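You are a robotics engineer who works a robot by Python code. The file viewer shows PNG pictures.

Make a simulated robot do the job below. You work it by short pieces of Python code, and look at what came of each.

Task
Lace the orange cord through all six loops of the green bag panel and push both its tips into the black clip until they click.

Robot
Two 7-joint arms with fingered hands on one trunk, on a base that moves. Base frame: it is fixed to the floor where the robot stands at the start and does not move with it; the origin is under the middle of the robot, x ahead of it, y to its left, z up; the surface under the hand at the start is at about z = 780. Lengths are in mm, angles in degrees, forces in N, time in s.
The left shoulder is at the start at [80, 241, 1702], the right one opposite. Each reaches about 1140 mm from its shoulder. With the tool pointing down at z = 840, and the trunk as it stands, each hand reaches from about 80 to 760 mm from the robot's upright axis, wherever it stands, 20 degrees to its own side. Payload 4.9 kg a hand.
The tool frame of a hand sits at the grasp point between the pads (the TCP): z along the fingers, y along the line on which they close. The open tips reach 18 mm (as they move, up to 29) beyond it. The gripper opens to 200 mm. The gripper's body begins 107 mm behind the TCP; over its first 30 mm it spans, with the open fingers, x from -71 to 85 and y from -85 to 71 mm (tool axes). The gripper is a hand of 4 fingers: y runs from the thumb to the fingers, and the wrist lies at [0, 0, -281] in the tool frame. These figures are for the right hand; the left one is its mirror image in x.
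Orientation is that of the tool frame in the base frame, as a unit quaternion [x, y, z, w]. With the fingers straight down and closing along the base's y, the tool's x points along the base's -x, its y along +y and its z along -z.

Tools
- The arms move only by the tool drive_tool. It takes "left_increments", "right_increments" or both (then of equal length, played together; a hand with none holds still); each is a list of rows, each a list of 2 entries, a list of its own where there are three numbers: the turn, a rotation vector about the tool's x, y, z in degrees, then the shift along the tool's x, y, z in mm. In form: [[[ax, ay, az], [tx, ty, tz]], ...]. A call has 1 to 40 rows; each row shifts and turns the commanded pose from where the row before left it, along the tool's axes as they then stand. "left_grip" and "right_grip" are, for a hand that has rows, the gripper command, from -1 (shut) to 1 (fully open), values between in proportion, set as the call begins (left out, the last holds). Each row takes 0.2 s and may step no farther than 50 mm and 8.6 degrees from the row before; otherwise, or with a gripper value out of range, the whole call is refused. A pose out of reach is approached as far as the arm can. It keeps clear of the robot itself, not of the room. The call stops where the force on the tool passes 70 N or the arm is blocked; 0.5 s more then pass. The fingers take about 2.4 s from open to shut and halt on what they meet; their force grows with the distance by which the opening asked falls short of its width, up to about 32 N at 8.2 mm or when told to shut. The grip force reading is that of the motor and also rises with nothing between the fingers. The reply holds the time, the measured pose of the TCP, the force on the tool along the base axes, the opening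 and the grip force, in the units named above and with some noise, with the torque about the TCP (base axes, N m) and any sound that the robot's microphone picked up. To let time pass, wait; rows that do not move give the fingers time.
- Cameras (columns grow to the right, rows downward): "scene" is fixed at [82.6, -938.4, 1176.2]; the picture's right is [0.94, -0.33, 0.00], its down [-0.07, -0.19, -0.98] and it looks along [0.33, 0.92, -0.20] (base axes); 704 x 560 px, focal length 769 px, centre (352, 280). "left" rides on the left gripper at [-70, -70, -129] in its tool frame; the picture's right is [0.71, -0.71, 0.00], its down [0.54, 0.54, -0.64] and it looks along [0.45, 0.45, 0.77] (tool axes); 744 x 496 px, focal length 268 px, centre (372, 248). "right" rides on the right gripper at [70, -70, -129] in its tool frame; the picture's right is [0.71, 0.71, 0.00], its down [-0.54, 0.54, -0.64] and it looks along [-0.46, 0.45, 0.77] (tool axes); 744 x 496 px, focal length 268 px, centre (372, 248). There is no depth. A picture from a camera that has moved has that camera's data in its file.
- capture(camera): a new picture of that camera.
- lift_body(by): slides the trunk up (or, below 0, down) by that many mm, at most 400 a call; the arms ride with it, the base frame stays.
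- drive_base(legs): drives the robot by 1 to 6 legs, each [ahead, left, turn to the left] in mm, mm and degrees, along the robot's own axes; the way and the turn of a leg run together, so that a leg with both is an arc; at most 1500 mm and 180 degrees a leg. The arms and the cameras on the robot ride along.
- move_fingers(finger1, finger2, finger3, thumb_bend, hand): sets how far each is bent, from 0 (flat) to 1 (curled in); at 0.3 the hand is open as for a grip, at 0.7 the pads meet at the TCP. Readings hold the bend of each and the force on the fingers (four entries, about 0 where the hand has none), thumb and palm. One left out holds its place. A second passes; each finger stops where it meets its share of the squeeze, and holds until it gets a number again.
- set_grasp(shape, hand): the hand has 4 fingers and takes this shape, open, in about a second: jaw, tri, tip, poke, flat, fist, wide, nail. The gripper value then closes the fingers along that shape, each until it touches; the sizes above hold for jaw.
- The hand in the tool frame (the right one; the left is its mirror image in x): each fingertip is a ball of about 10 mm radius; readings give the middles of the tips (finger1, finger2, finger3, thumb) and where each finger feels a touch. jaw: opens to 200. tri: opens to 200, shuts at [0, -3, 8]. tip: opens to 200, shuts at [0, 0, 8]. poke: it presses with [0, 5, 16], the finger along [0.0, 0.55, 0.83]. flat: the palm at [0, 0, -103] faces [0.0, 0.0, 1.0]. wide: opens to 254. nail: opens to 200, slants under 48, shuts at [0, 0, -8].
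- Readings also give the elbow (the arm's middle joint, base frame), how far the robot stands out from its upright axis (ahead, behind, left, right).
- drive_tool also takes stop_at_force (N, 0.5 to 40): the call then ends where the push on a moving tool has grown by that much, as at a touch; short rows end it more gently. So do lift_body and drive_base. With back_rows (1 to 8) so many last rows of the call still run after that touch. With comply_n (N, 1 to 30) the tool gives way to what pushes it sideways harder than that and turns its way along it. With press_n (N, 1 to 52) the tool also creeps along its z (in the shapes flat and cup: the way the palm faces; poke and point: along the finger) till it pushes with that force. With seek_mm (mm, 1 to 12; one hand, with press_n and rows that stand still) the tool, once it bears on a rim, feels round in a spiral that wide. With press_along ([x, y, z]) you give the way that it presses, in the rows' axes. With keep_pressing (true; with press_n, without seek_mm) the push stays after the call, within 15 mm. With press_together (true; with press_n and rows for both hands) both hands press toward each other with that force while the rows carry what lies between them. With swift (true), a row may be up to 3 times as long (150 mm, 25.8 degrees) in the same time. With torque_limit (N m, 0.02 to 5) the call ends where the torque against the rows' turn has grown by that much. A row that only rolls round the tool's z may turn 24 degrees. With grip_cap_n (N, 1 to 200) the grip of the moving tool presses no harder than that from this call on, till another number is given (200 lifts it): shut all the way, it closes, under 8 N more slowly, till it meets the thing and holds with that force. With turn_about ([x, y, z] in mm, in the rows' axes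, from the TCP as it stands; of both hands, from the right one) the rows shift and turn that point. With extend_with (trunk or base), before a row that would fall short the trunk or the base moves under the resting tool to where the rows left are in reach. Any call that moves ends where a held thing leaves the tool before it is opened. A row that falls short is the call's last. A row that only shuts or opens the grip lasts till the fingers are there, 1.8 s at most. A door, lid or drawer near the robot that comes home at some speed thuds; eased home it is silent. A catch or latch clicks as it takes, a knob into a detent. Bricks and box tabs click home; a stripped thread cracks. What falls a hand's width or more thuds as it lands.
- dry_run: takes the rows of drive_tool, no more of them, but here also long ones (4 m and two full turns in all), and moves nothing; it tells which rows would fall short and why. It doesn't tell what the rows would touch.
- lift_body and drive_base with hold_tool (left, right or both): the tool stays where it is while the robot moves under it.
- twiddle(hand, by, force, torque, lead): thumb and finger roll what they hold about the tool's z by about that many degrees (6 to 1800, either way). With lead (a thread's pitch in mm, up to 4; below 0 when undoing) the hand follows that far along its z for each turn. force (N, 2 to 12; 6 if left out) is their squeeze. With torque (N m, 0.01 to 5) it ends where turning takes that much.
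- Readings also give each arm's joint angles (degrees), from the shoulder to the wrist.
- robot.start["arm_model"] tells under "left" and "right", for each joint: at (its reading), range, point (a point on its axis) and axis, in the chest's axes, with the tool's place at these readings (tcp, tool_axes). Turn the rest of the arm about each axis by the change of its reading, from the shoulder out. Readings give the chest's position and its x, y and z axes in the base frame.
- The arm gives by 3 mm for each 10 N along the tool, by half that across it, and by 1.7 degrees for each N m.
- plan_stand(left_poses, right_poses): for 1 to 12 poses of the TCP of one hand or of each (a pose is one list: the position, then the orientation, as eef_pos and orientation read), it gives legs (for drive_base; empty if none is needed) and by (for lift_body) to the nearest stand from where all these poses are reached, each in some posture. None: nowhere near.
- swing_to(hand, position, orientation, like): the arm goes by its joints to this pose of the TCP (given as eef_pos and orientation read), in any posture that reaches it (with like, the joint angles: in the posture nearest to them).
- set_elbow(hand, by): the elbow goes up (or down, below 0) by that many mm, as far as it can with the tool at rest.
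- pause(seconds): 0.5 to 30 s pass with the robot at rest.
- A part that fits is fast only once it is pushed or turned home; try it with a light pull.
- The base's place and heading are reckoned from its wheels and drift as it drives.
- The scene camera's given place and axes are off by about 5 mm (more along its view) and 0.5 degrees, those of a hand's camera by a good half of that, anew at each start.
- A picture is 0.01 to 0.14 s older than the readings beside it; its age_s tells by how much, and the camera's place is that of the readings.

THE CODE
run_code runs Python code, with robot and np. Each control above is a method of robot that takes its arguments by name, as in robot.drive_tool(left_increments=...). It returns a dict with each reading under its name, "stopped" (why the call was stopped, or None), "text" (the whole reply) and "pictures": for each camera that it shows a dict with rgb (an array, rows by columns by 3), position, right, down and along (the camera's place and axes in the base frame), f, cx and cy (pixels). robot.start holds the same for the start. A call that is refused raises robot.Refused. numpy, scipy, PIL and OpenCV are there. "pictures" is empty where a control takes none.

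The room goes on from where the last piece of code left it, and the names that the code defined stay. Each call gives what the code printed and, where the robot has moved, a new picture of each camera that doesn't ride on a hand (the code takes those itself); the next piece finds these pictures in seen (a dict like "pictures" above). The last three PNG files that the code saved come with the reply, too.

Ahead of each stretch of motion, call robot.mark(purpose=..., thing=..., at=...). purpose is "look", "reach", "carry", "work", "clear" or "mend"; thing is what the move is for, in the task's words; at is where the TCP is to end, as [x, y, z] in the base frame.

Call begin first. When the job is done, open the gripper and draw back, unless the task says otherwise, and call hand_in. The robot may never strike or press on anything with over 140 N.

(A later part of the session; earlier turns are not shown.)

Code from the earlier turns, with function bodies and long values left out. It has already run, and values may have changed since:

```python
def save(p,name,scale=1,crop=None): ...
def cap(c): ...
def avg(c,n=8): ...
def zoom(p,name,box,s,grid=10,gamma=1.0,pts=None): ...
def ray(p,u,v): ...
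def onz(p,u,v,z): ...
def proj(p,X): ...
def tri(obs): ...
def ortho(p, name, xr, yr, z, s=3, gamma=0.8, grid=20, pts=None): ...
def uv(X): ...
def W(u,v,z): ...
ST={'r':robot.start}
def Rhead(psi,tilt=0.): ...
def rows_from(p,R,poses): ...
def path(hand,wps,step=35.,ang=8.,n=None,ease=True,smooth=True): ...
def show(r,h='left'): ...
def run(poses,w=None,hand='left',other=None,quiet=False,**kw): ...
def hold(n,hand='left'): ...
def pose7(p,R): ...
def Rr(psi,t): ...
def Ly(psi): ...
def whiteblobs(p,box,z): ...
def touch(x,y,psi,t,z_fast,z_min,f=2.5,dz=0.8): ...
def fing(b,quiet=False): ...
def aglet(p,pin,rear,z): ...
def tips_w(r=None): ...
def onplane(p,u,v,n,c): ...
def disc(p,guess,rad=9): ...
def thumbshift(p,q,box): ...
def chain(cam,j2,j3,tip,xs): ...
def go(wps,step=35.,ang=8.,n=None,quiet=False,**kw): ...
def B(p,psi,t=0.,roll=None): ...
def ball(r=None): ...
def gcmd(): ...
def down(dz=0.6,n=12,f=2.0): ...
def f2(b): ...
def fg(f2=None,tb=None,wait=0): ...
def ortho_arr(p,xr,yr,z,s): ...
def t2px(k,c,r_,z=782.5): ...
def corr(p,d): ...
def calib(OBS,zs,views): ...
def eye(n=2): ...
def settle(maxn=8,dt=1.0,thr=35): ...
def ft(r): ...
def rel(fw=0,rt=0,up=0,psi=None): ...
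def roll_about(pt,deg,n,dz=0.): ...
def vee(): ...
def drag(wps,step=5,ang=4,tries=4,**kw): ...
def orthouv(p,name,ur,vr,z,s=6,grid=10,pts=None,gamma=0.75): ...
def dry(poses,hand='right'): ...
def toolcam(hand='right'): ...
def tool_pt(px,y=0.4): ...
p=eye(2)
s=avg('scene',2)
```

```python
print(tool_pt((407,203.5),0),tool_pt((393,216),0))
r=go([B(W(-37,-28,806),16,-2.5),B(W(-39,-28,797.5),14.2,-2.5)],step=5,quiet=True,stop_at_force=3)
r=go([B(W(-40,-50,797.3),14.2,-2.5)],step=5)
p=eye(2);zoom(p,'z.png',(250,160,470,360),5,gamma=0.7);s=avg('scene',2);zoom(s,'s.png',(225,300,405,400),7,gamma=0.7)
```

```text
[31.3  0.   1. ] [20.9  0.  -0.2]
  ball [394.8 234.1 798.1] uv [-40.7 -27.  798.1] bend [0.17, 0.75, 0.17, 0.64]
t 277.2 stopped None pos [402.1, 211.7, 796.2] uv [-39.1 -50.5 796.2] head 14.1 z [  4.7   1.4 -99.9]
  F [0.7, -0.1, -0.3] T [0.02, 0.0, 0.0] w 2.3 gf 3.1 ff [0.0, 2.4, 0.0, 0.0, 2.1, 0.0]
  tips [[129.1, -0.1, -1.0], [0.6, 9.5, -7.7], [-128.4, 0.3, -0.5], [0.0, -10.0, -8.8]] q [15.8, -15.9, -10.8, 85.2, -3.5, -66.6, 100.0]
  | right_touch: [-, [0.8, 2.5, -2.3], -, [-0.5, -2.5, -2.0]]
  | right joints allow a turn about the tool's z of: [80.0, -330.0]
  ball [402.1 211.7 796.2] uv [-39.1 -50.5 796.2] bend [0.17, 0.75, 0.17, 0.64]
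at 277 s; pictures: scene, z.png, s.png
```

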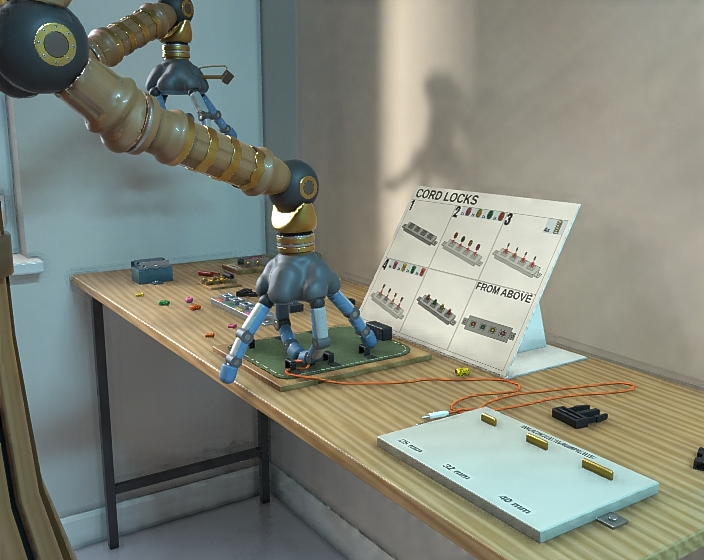

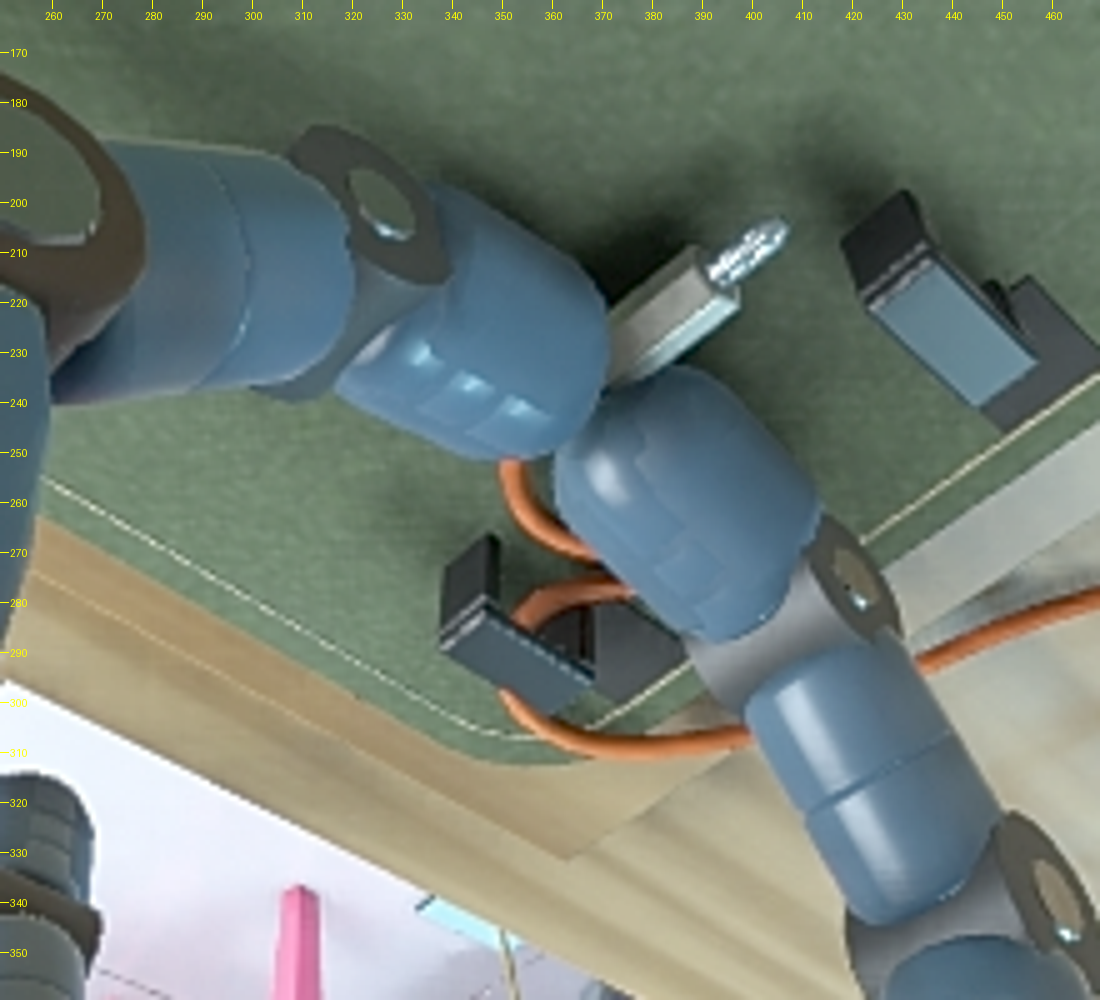

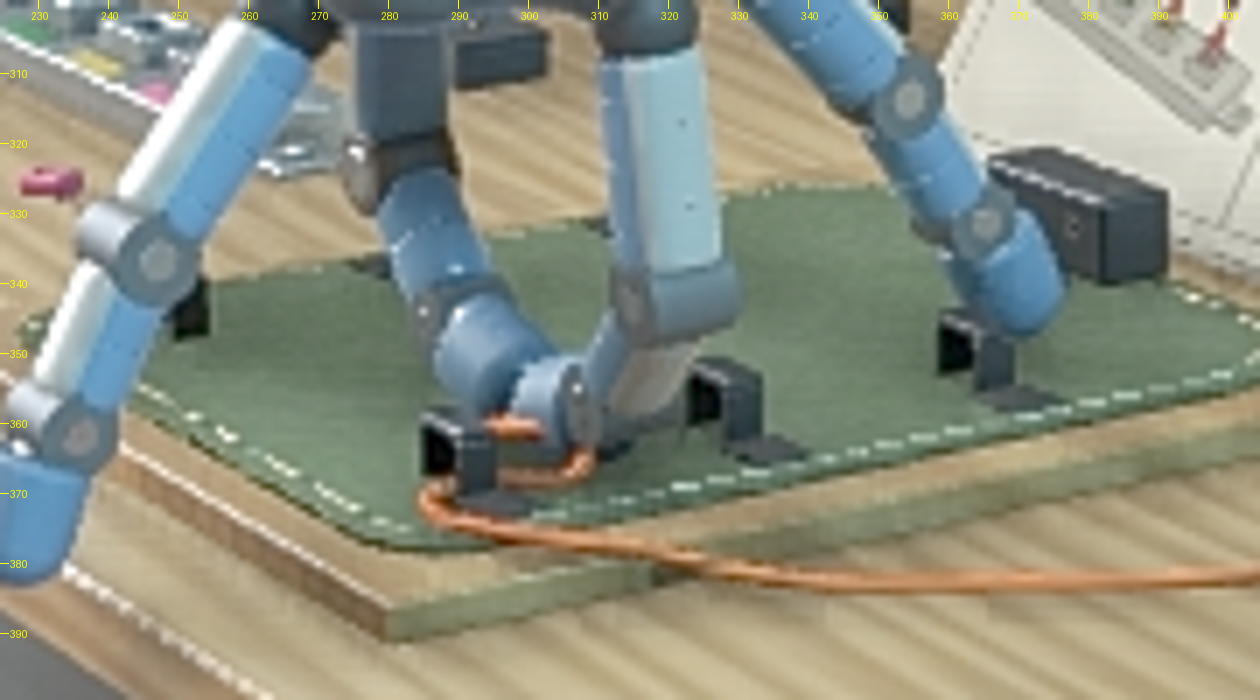

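```python
robot.mark(purpose='work',thing='orange cord through loop R2',at=W(-17,-70,797).tolist())
r=go([B(W(-42,-56,797.5),14.2,-2.5),B(W(-42,-66,797.5),14.2,-2.5),B(W(-38,-69.5,797.3),14.2,-2.5)],step=4,stop_at_force=3)
p=eye(2);zoom(p,'z.png',(250,160,470,360),5,gamma=0.7);orthouv(p,'o.png',(-100,20),(-120,-30),797,s=8,pts=[ball()]);s=avg('scene',2);zoom(s,'s.png',(225,300,405,400),7,gamma=0.7)
```

```text
t 278.9 stopped None pos [408.4, 192.5, 797.0] uv [-37.7 -70.6 797. ] head 14.1 z [  4.5   1.4 -99.9]
  F [0.0, -0.5, 0.5] T [0.03, 0.04, 0.0] w 2.3 gf 3.3 ff [0.0, 2.4, 0.0, 0.0, 2.1, 0.0]
  tips [[129.1, -0.1, -1.0], [0.6, 9.5, -7.7], [-128.4, 0.3, -0.5], [0.0, -10.0, -8.8]] q [16.4, -16.1, -8.6, 85.5, -2.7, -66.6, 97.1]
  | right_touch: [-, [1.1, 3.1, -2.0], -, [0.0, -3.7, -1.9]]
  | right joints allow a turn about the tool's z of: [80.0, -330.0]
  ball [408.4 192.5 797. ] uv [-37.7 -70.6 797. ] bend [0.17, 0.75, 0.17, 0.64]
at 279 s; pictures: scene, z.png, o.png, s.png
```

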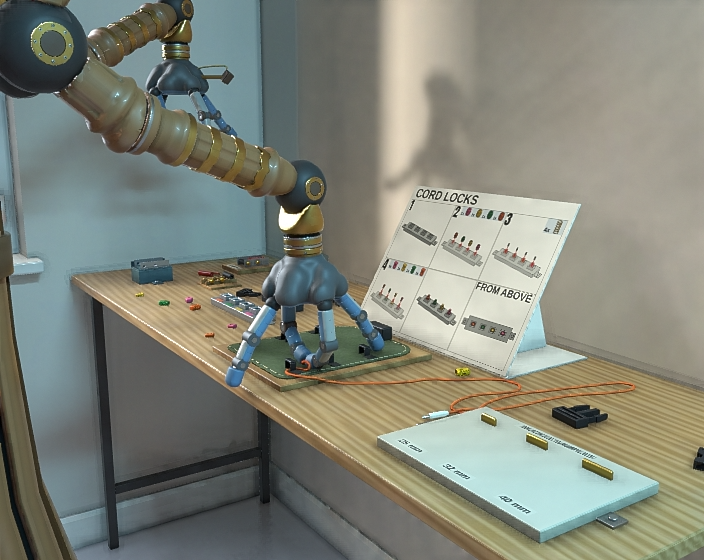

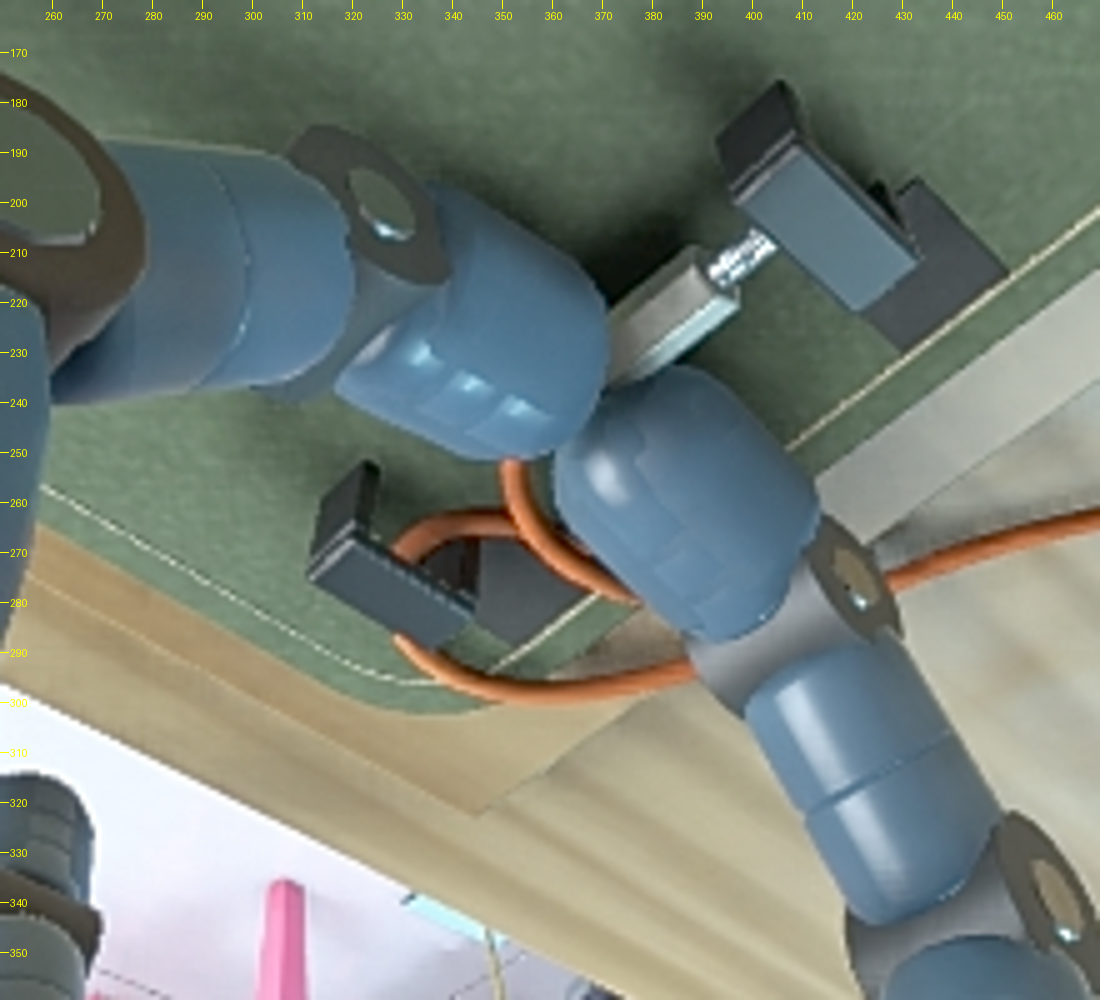

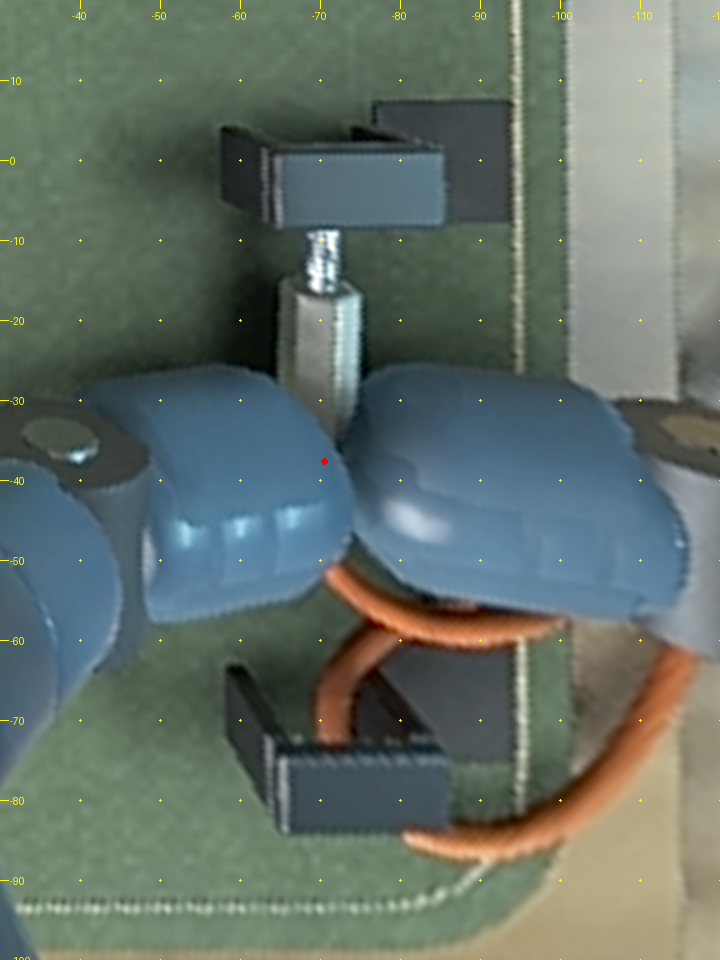

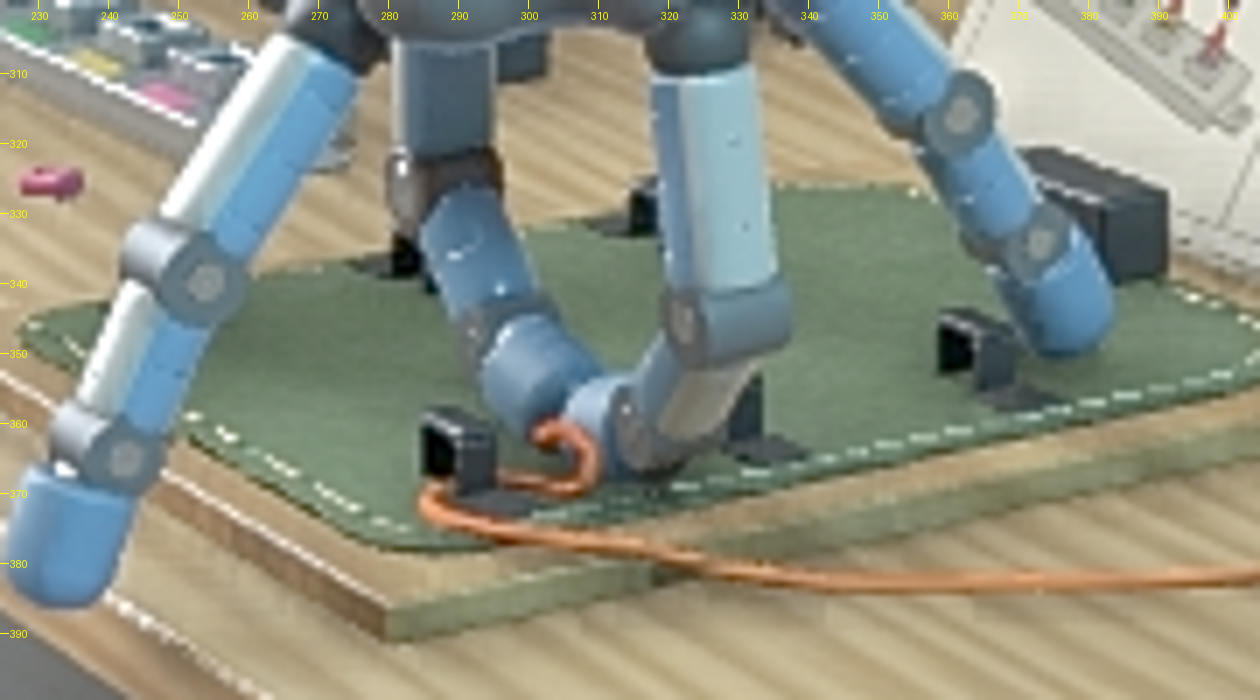

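```python
r=go([B(W(-14.5,-69.0,797.0),14.2,-2.3)],step=3,stop_at_force=3)
p=eye(2);zoom(p,'z.png',(250,160,470,360),5,gamma=0.7);orthouv(p,'o.png',(-90,30),(-120,-30),797,s=8,pts=[ball()]);s=avg('scene',2);zoom(s,'s.png',(225,300,405,400),7,gamma=0.7)
```

```text
t 281.2 stopped None pos [430.2, 198.9, 795.7] uv [-15.  -69.8 795.7] head 14.0 z [  4.5   1.4 -99.9]
  F [-1.6, -0.5, -0.2] T [0.0, 0.03, 0.01] w 2.3 gf 3.4 ff [0.0, 3.0, 0.0, 0.1, 2.6, 0.0]
  tips [[130.3, -0.7, -0.9], [0.6, 9.5, -7.7], [-130.1, -0.5, -0.5], [0.0, -10.0, -8.8]] q [16.4, -13.3, -9.1, 83.2, -2.5, -67.3, 97.6]
  | right_touch: [-, [2.9, 5.5, -4.1], -, [1.6, -3.2, -4.1]]
  | right joints allow a turn about the tool's z of: [80.0, -330.0]
  ball [430.2 198.9 795.7] uv [-15.  -69.8 795.7] bend [0.16, 0.75, 0.17, 0.64]
at 281 s; pictures: scene, z.png, o.png, s.png
```

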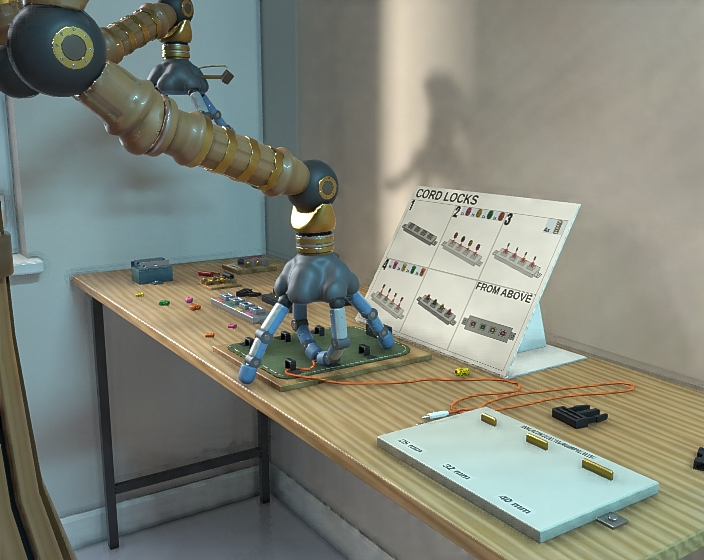

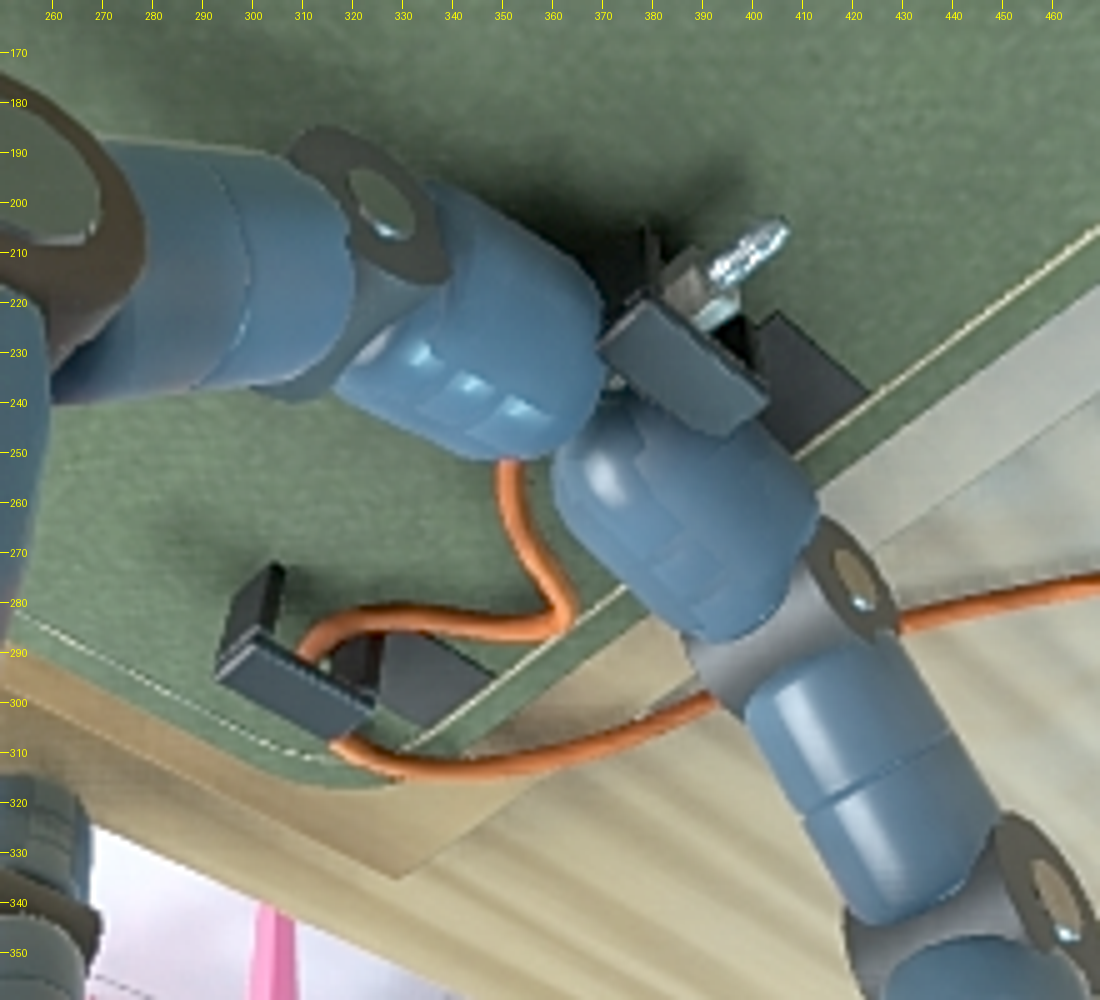

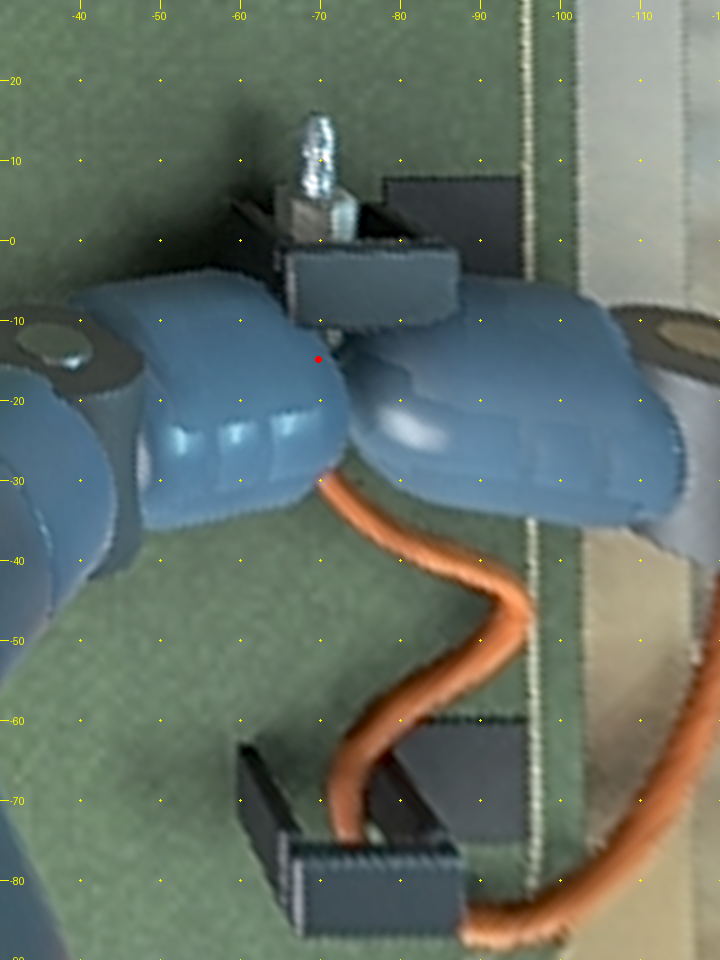

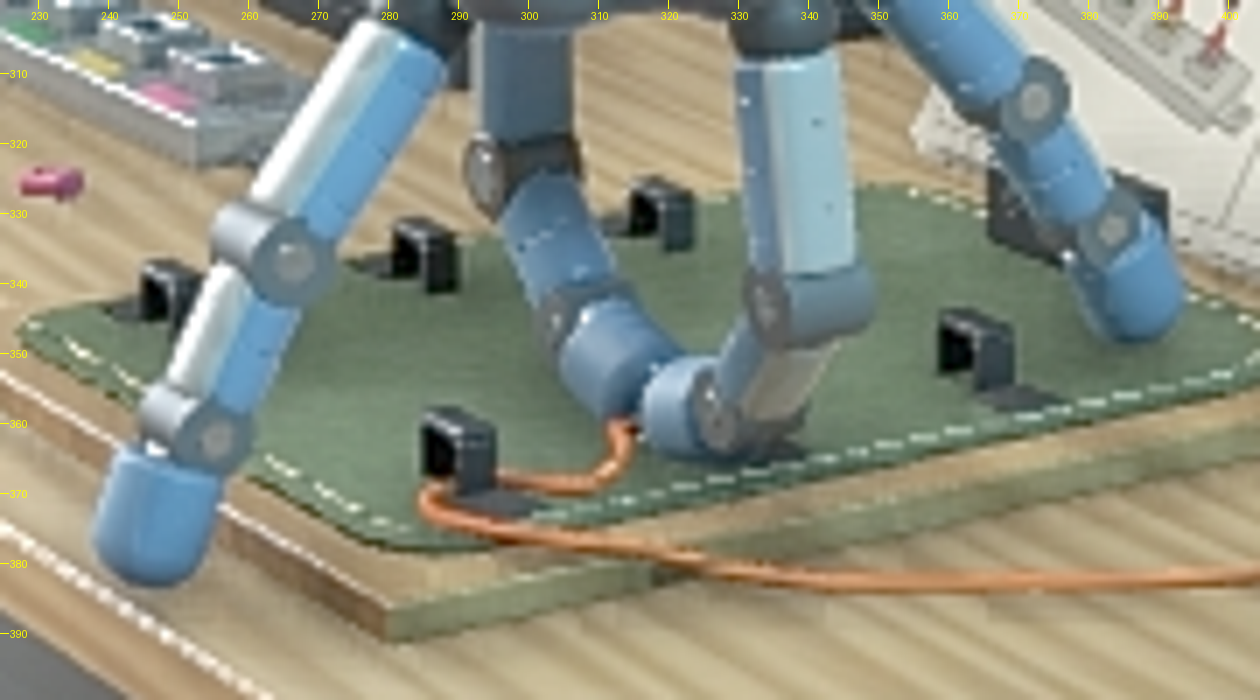

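```python
r=run([B(W(-15.5,-69.0,796.3),14.2,-2.3)]*4,hand='right',w=11.5)
r=robot.pause(seconds=0.5);ST['r']=r
p=eye(1);zoom(p,'z.png',(290,170,450,330),6,gamma=0.7)
r=robot.pause(seconds=0.5);ST['r']=r;ft(r)
p=eye(1);orthouv(p,'o.png',(-70,40),(-120,-30),796.5,s=8,pts=[ball()])
```

```text
t 282.5 stopped None pos [429.3, 199.5, 798.0] uv [-15.7 -69.  798. ] head 14.1 z [  4.5   1.4 -99.9]
  F [0.1, -0.5, 0.5] T [0.01, -0.01, -0.03] w 13.0 gf 0.1 ff [0.0, 0.1, 0.0, 0.1, 0.0, 0.0]
  tips [[130.3, -0.7, -0.9], [0.2, 15.8, -8.5], [-130.1, -0.5, -0.5], [-0.4, -15.1, -7.4]] q [16.4, -13.4, -9.1, 83.4, -2.5, -67.4, 97.6]
  | right joints allow a turn about the tool's z of: [80.0, -330.0]
284.1 None nail [0.16, 0.73, 0.16, 0.63] [[130.3, -0.7, -0.9], [-0.1, 14.9, -8.3], [-130.1, -0.5, -0.5], [-0.4, -15.1, -7.4]] [0.0, 0.2, 0.1, 0.0, 0.1, 0.0] 11.4
at 284 s; pictures: scene, z.png, o.png
```

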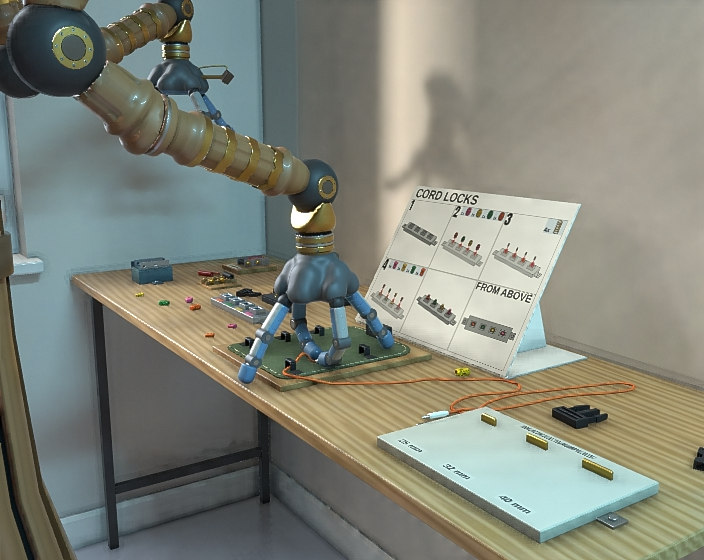

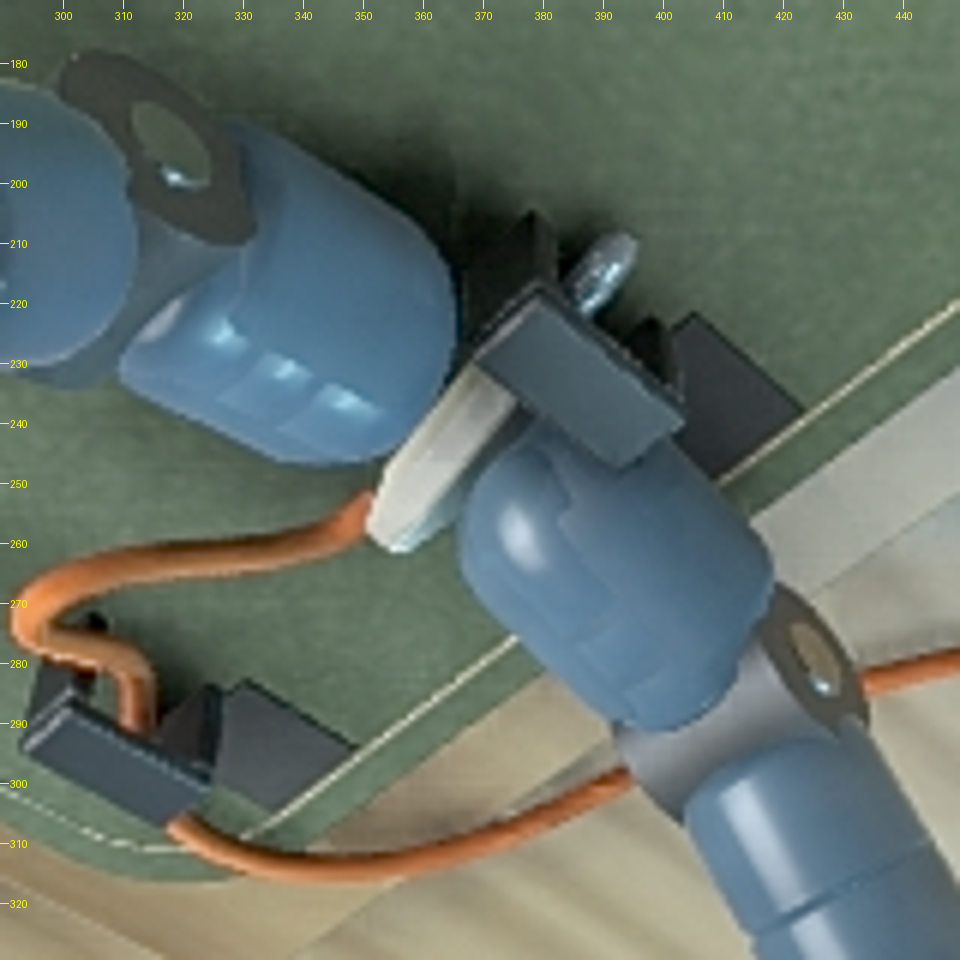

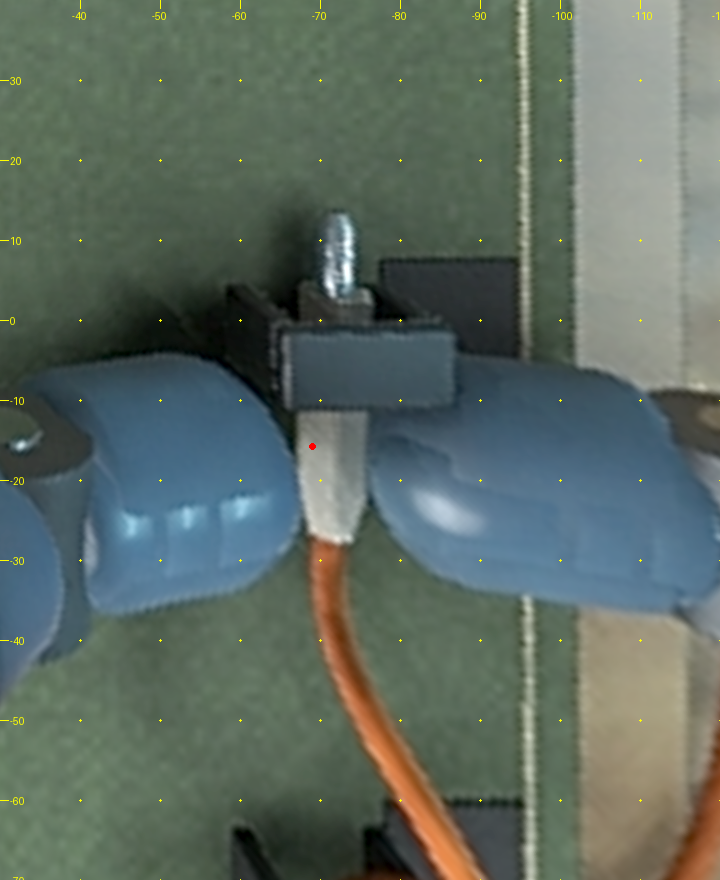

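```python
settle(8,0.8)
p=eye(2);zoom(p,'z.png',(270,170,450,330),6,gamma=0.7);s=avg('scene',2);zoom(s,'s.png',(225,300,405,400),7,gamma=0.7);ft(ST['r'])
```

```text
285.0 0
285.0 None nail [0.16, 0.73, 0.16, 0.63] [[130.3, -0.7, -0.9], [-0.1, 14.9, -8.3], [-130.1, -0.5, -0.5], [-0.4, -15.1, -7.4]] [0.1, 0.4, 0.0, 0.0, 0.0, 0.1] 11.4
at 285 s; pictures: scene, z.png, s.png
```

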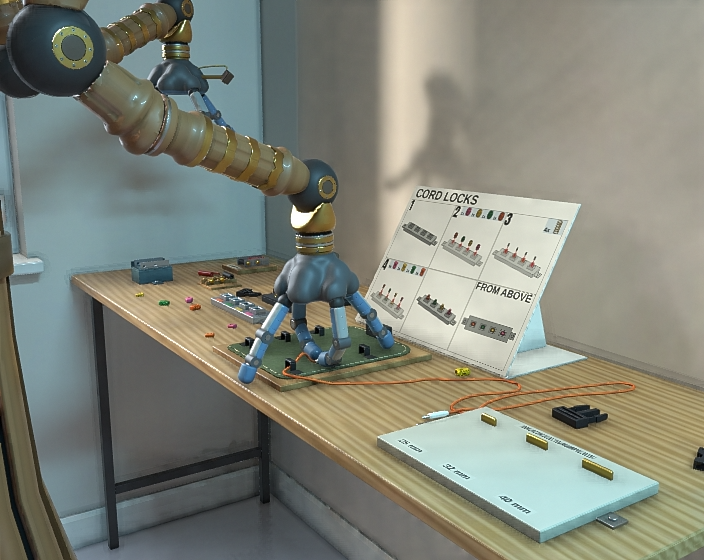

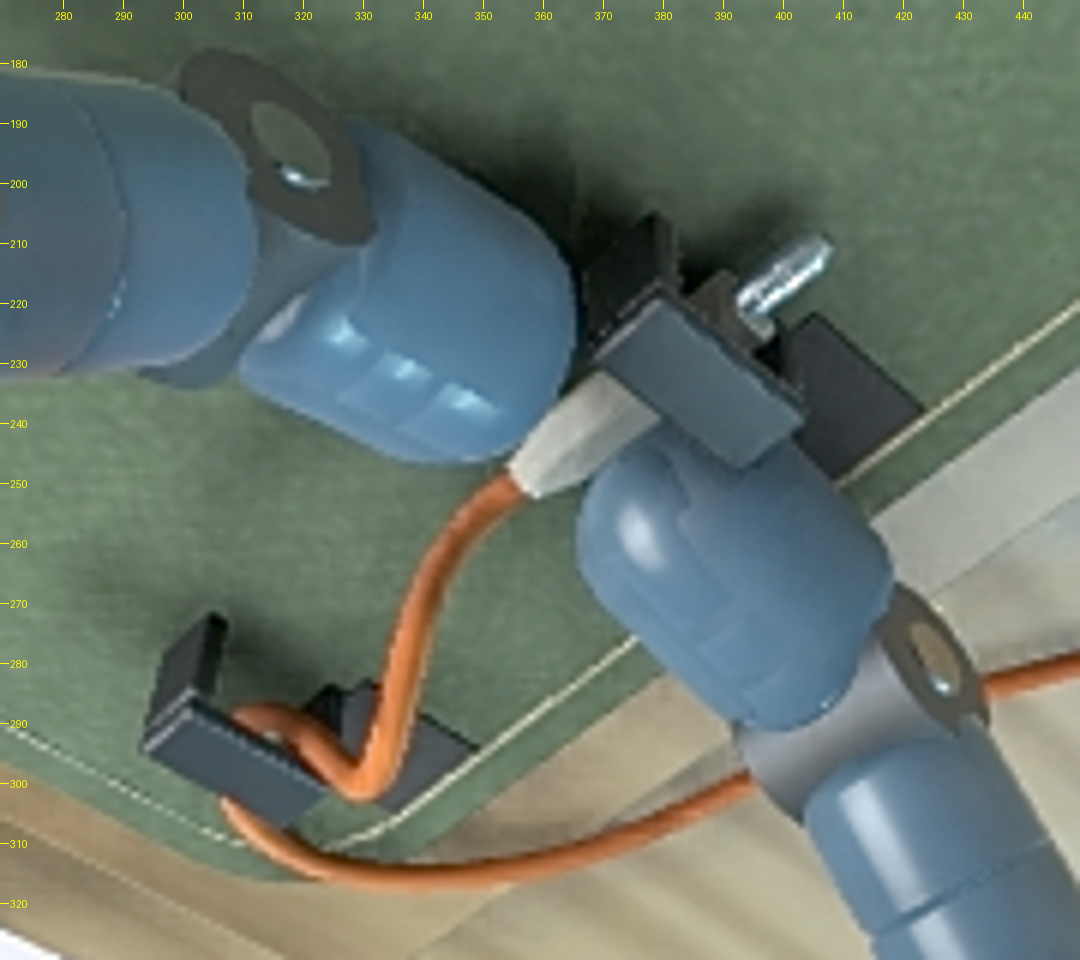

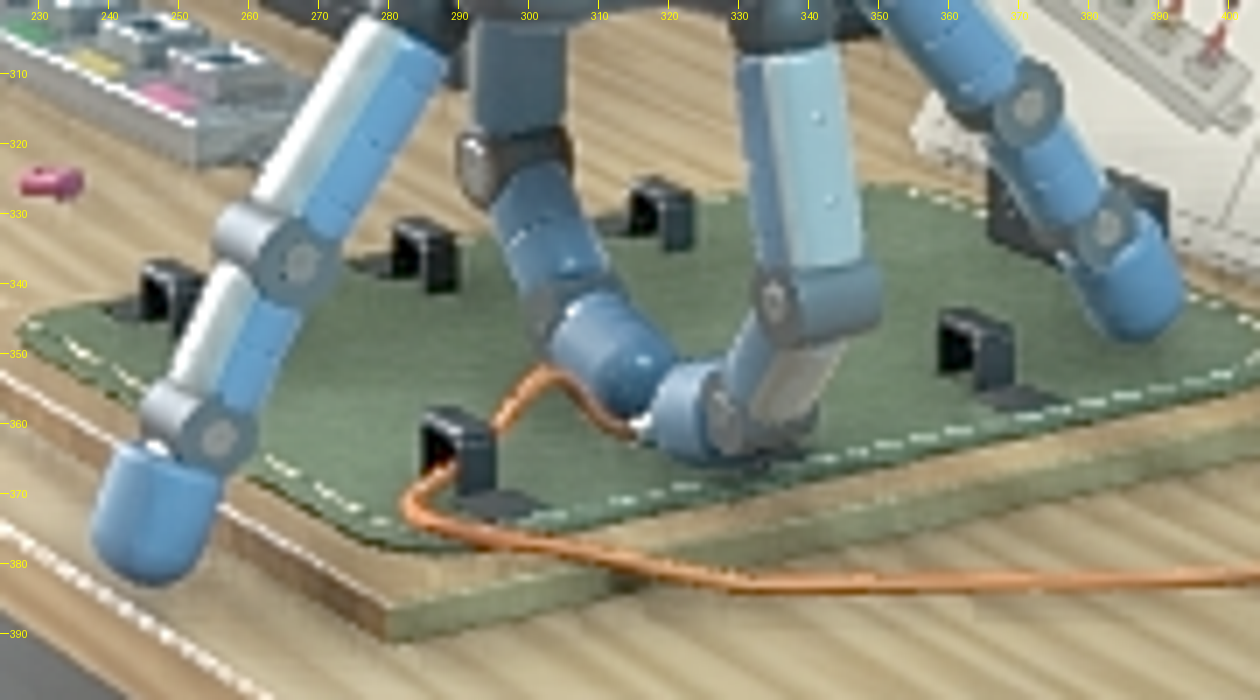

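```python
r=run([B(W(-16,-70.0,796.0),14.2,-2.3),B(W(-19,-70.5,795.6),14.2,-2.3),B(W(-24,-70.5,795.3),14.2,-2.3),B(W(-28,-70.5,795.2),14.2,-2.3)],hand='right',w=15)
p=eye(1);zoom(p,'z.png',(290,170,450,330),6,gamma=0.7);orthouv(p,'o.png',(-70,40),(-120,-30),796.5,s=8,pts=[ball()])
```

```text
t 286.2 stopped None pos [419.5, 196.6, 795.7] uv [-25.9 -69.4 795.7] head 14.1 z [  4.7   1.2 -99.9]
  F [0.4, -0.3, 0.3] T [0.0, 0.01, -0.03] w 15.1 gf 0.0 ff [0.0, 0.0, 0.0, 0.0, 0.0, 0.0]
  tips [[146.1, 0.0, -13.1], [-0.3, 16.9, -8.2], [-145.7, -0.1, -12.9], [0.4, -16.8, -8.3]] q [16.4, -14.7, -8.9, 84.2, -2.7, -66.9, 97.4]
  | right joints allow a turn about the tool's z of: [80.0, -330.0]
at 286 s; pictures: scene, z.png, o.png
```

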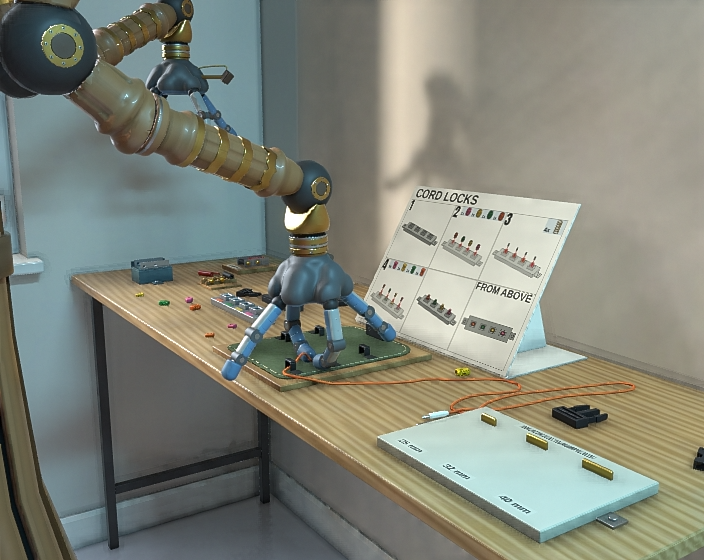

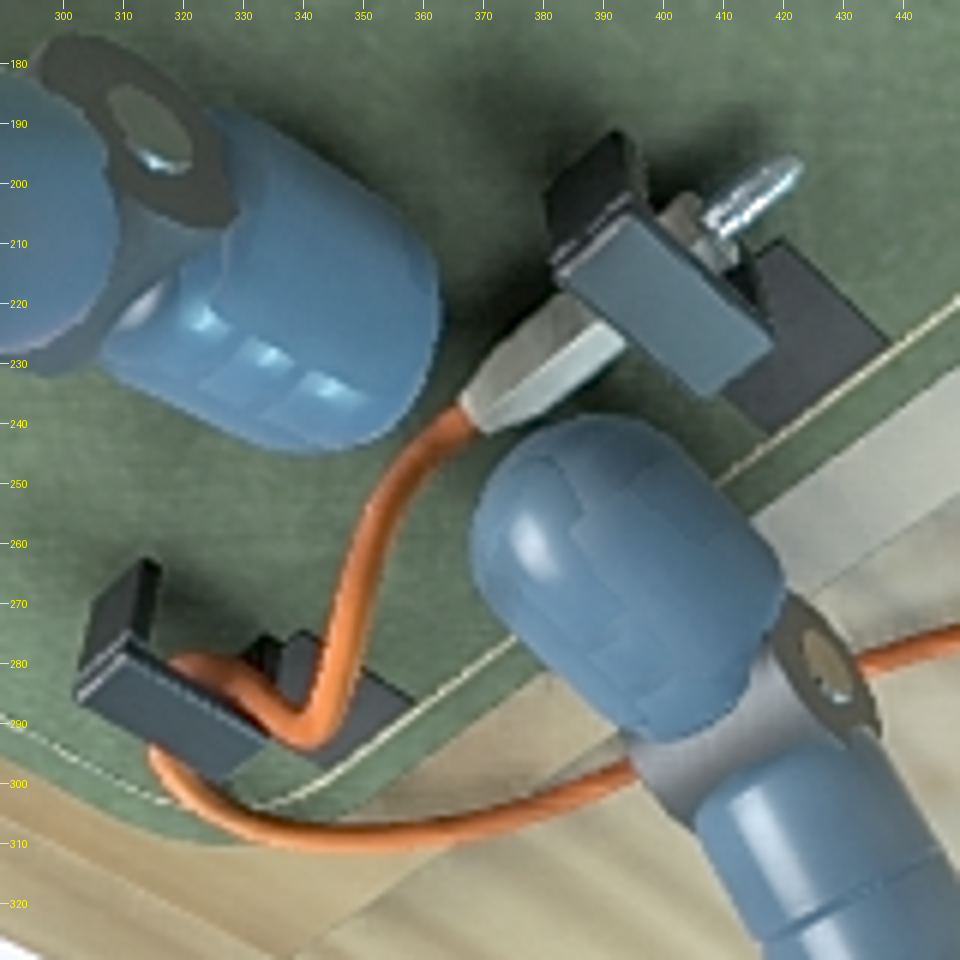

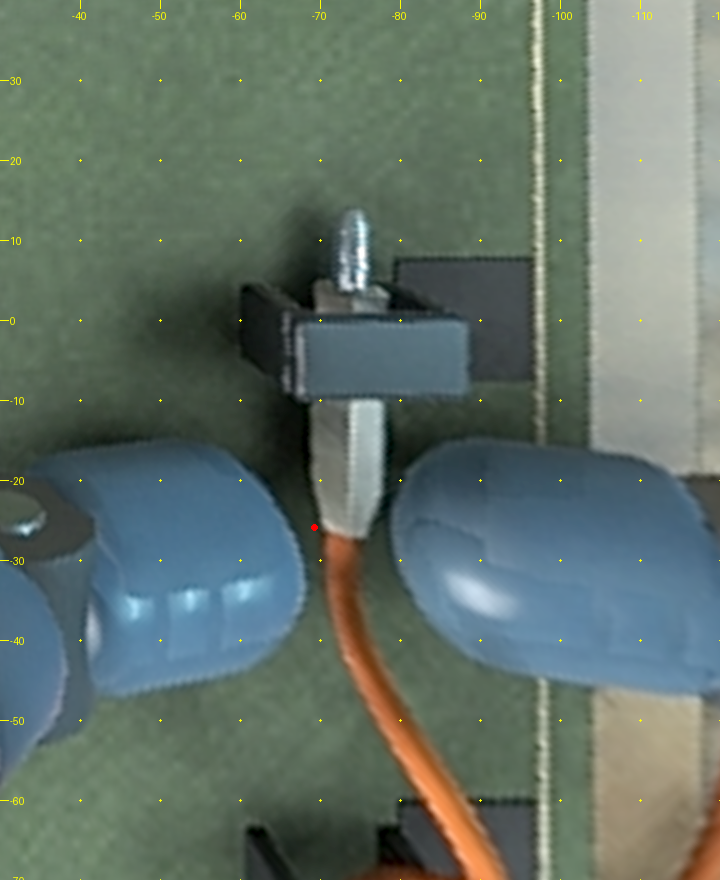

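```python
r=go([B(W(-32,-72,795.2),14.2,-2.3)],step=3,quiet=True)
r=run(hold(3,'right'),hand='right',w=3,grip_cap_n=2.5)
p=eye(1);zoom(p,'z0.png',(290,170,450,330),6,gamma=0.7)
r=go([B(W(-22,-70.5,795.6),14.2,-2.3),B(W(-14.5,-70,795.8),14.2,-2.3)],step=3,stop_at_force=3)
p=eye(1);orthouv(p,'o.png',(-70,50),(-120,-30),796.5,s=8,pts=[ball()])
```

```text
ball [415.  193.  797.3] uv [-31.2 -71.8 797.3] bend [0.0, 0.73, 0.0, 0.62]
t 288.6 stopped None pos [415.9, 192.4, 797.4] uv [-30.4 -72.6 797.4] head 14.0 z [  4.3   0.9 -99.9]
  F [0.3, -2.1, 4.1] T [-0.01, 0.0, 0.01] w 0.0 gf 2.1 ff [0.0, 4.1, 0.1, 0.1, 0.1, 0.1]
  tips [[141.7, 0.4, -8.7], [0.8, 6.9, -5.3], [-141.8, 0.4, -9.7], [0.3, -8.7, -5.5]] q [16.5, -15.3, -8.6, 84.9, -2.7, -67.1, 97.0]
  | right_touch: [-, [-5.9, 0.3, 4.6], -, -]
  | right joints allow a turn about the tool's z of: [80.0, -330.0]
t 290.9 stopped stopped in row 6 (right hand): the force on the tool changed by as much as was asked; the commanded pose now lies on the row's line, as far along as the tool got pos [427.3, 195.9, 798.3] uv [-18.5 -72.  798.3] head 14.0 z [  4.3   1.1 -99.9]
  F [0.5, 0.5, 1.7] T [0.0, -0.01, 0.02] w 0.0 gf 2.5 ff [0.0, 2.0, 0.0, 0.0, 0.0, 0.1]
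  tips [[133.6, -0.1, -2.9], [0.0, 6.3, -5.6], [-133.0, -0.4, -3.0], [-0.5, -9.3, -4.6]] q [16.5, -13.9, -8.8, 83.9, -2.5, -67.4, 97.2]
  | right_touch: [-, [-6.0, -0.6, 4.9], -, -]
  | right joints allow a turn about the tool's z of: [80.0, -330.0]
  | stopped in row 6 (right hand): the force on the tool changed by as much as was asked; the commanded pose now lies on the row's line, as far along as the tool got
  ball [427.3 195.9 798.3] uv [-18.5 -72.  798.3] bend [0.14, 0.75, 0.12, 0.66]
at 291 s; pictures: scene, z0.png, o.png
```

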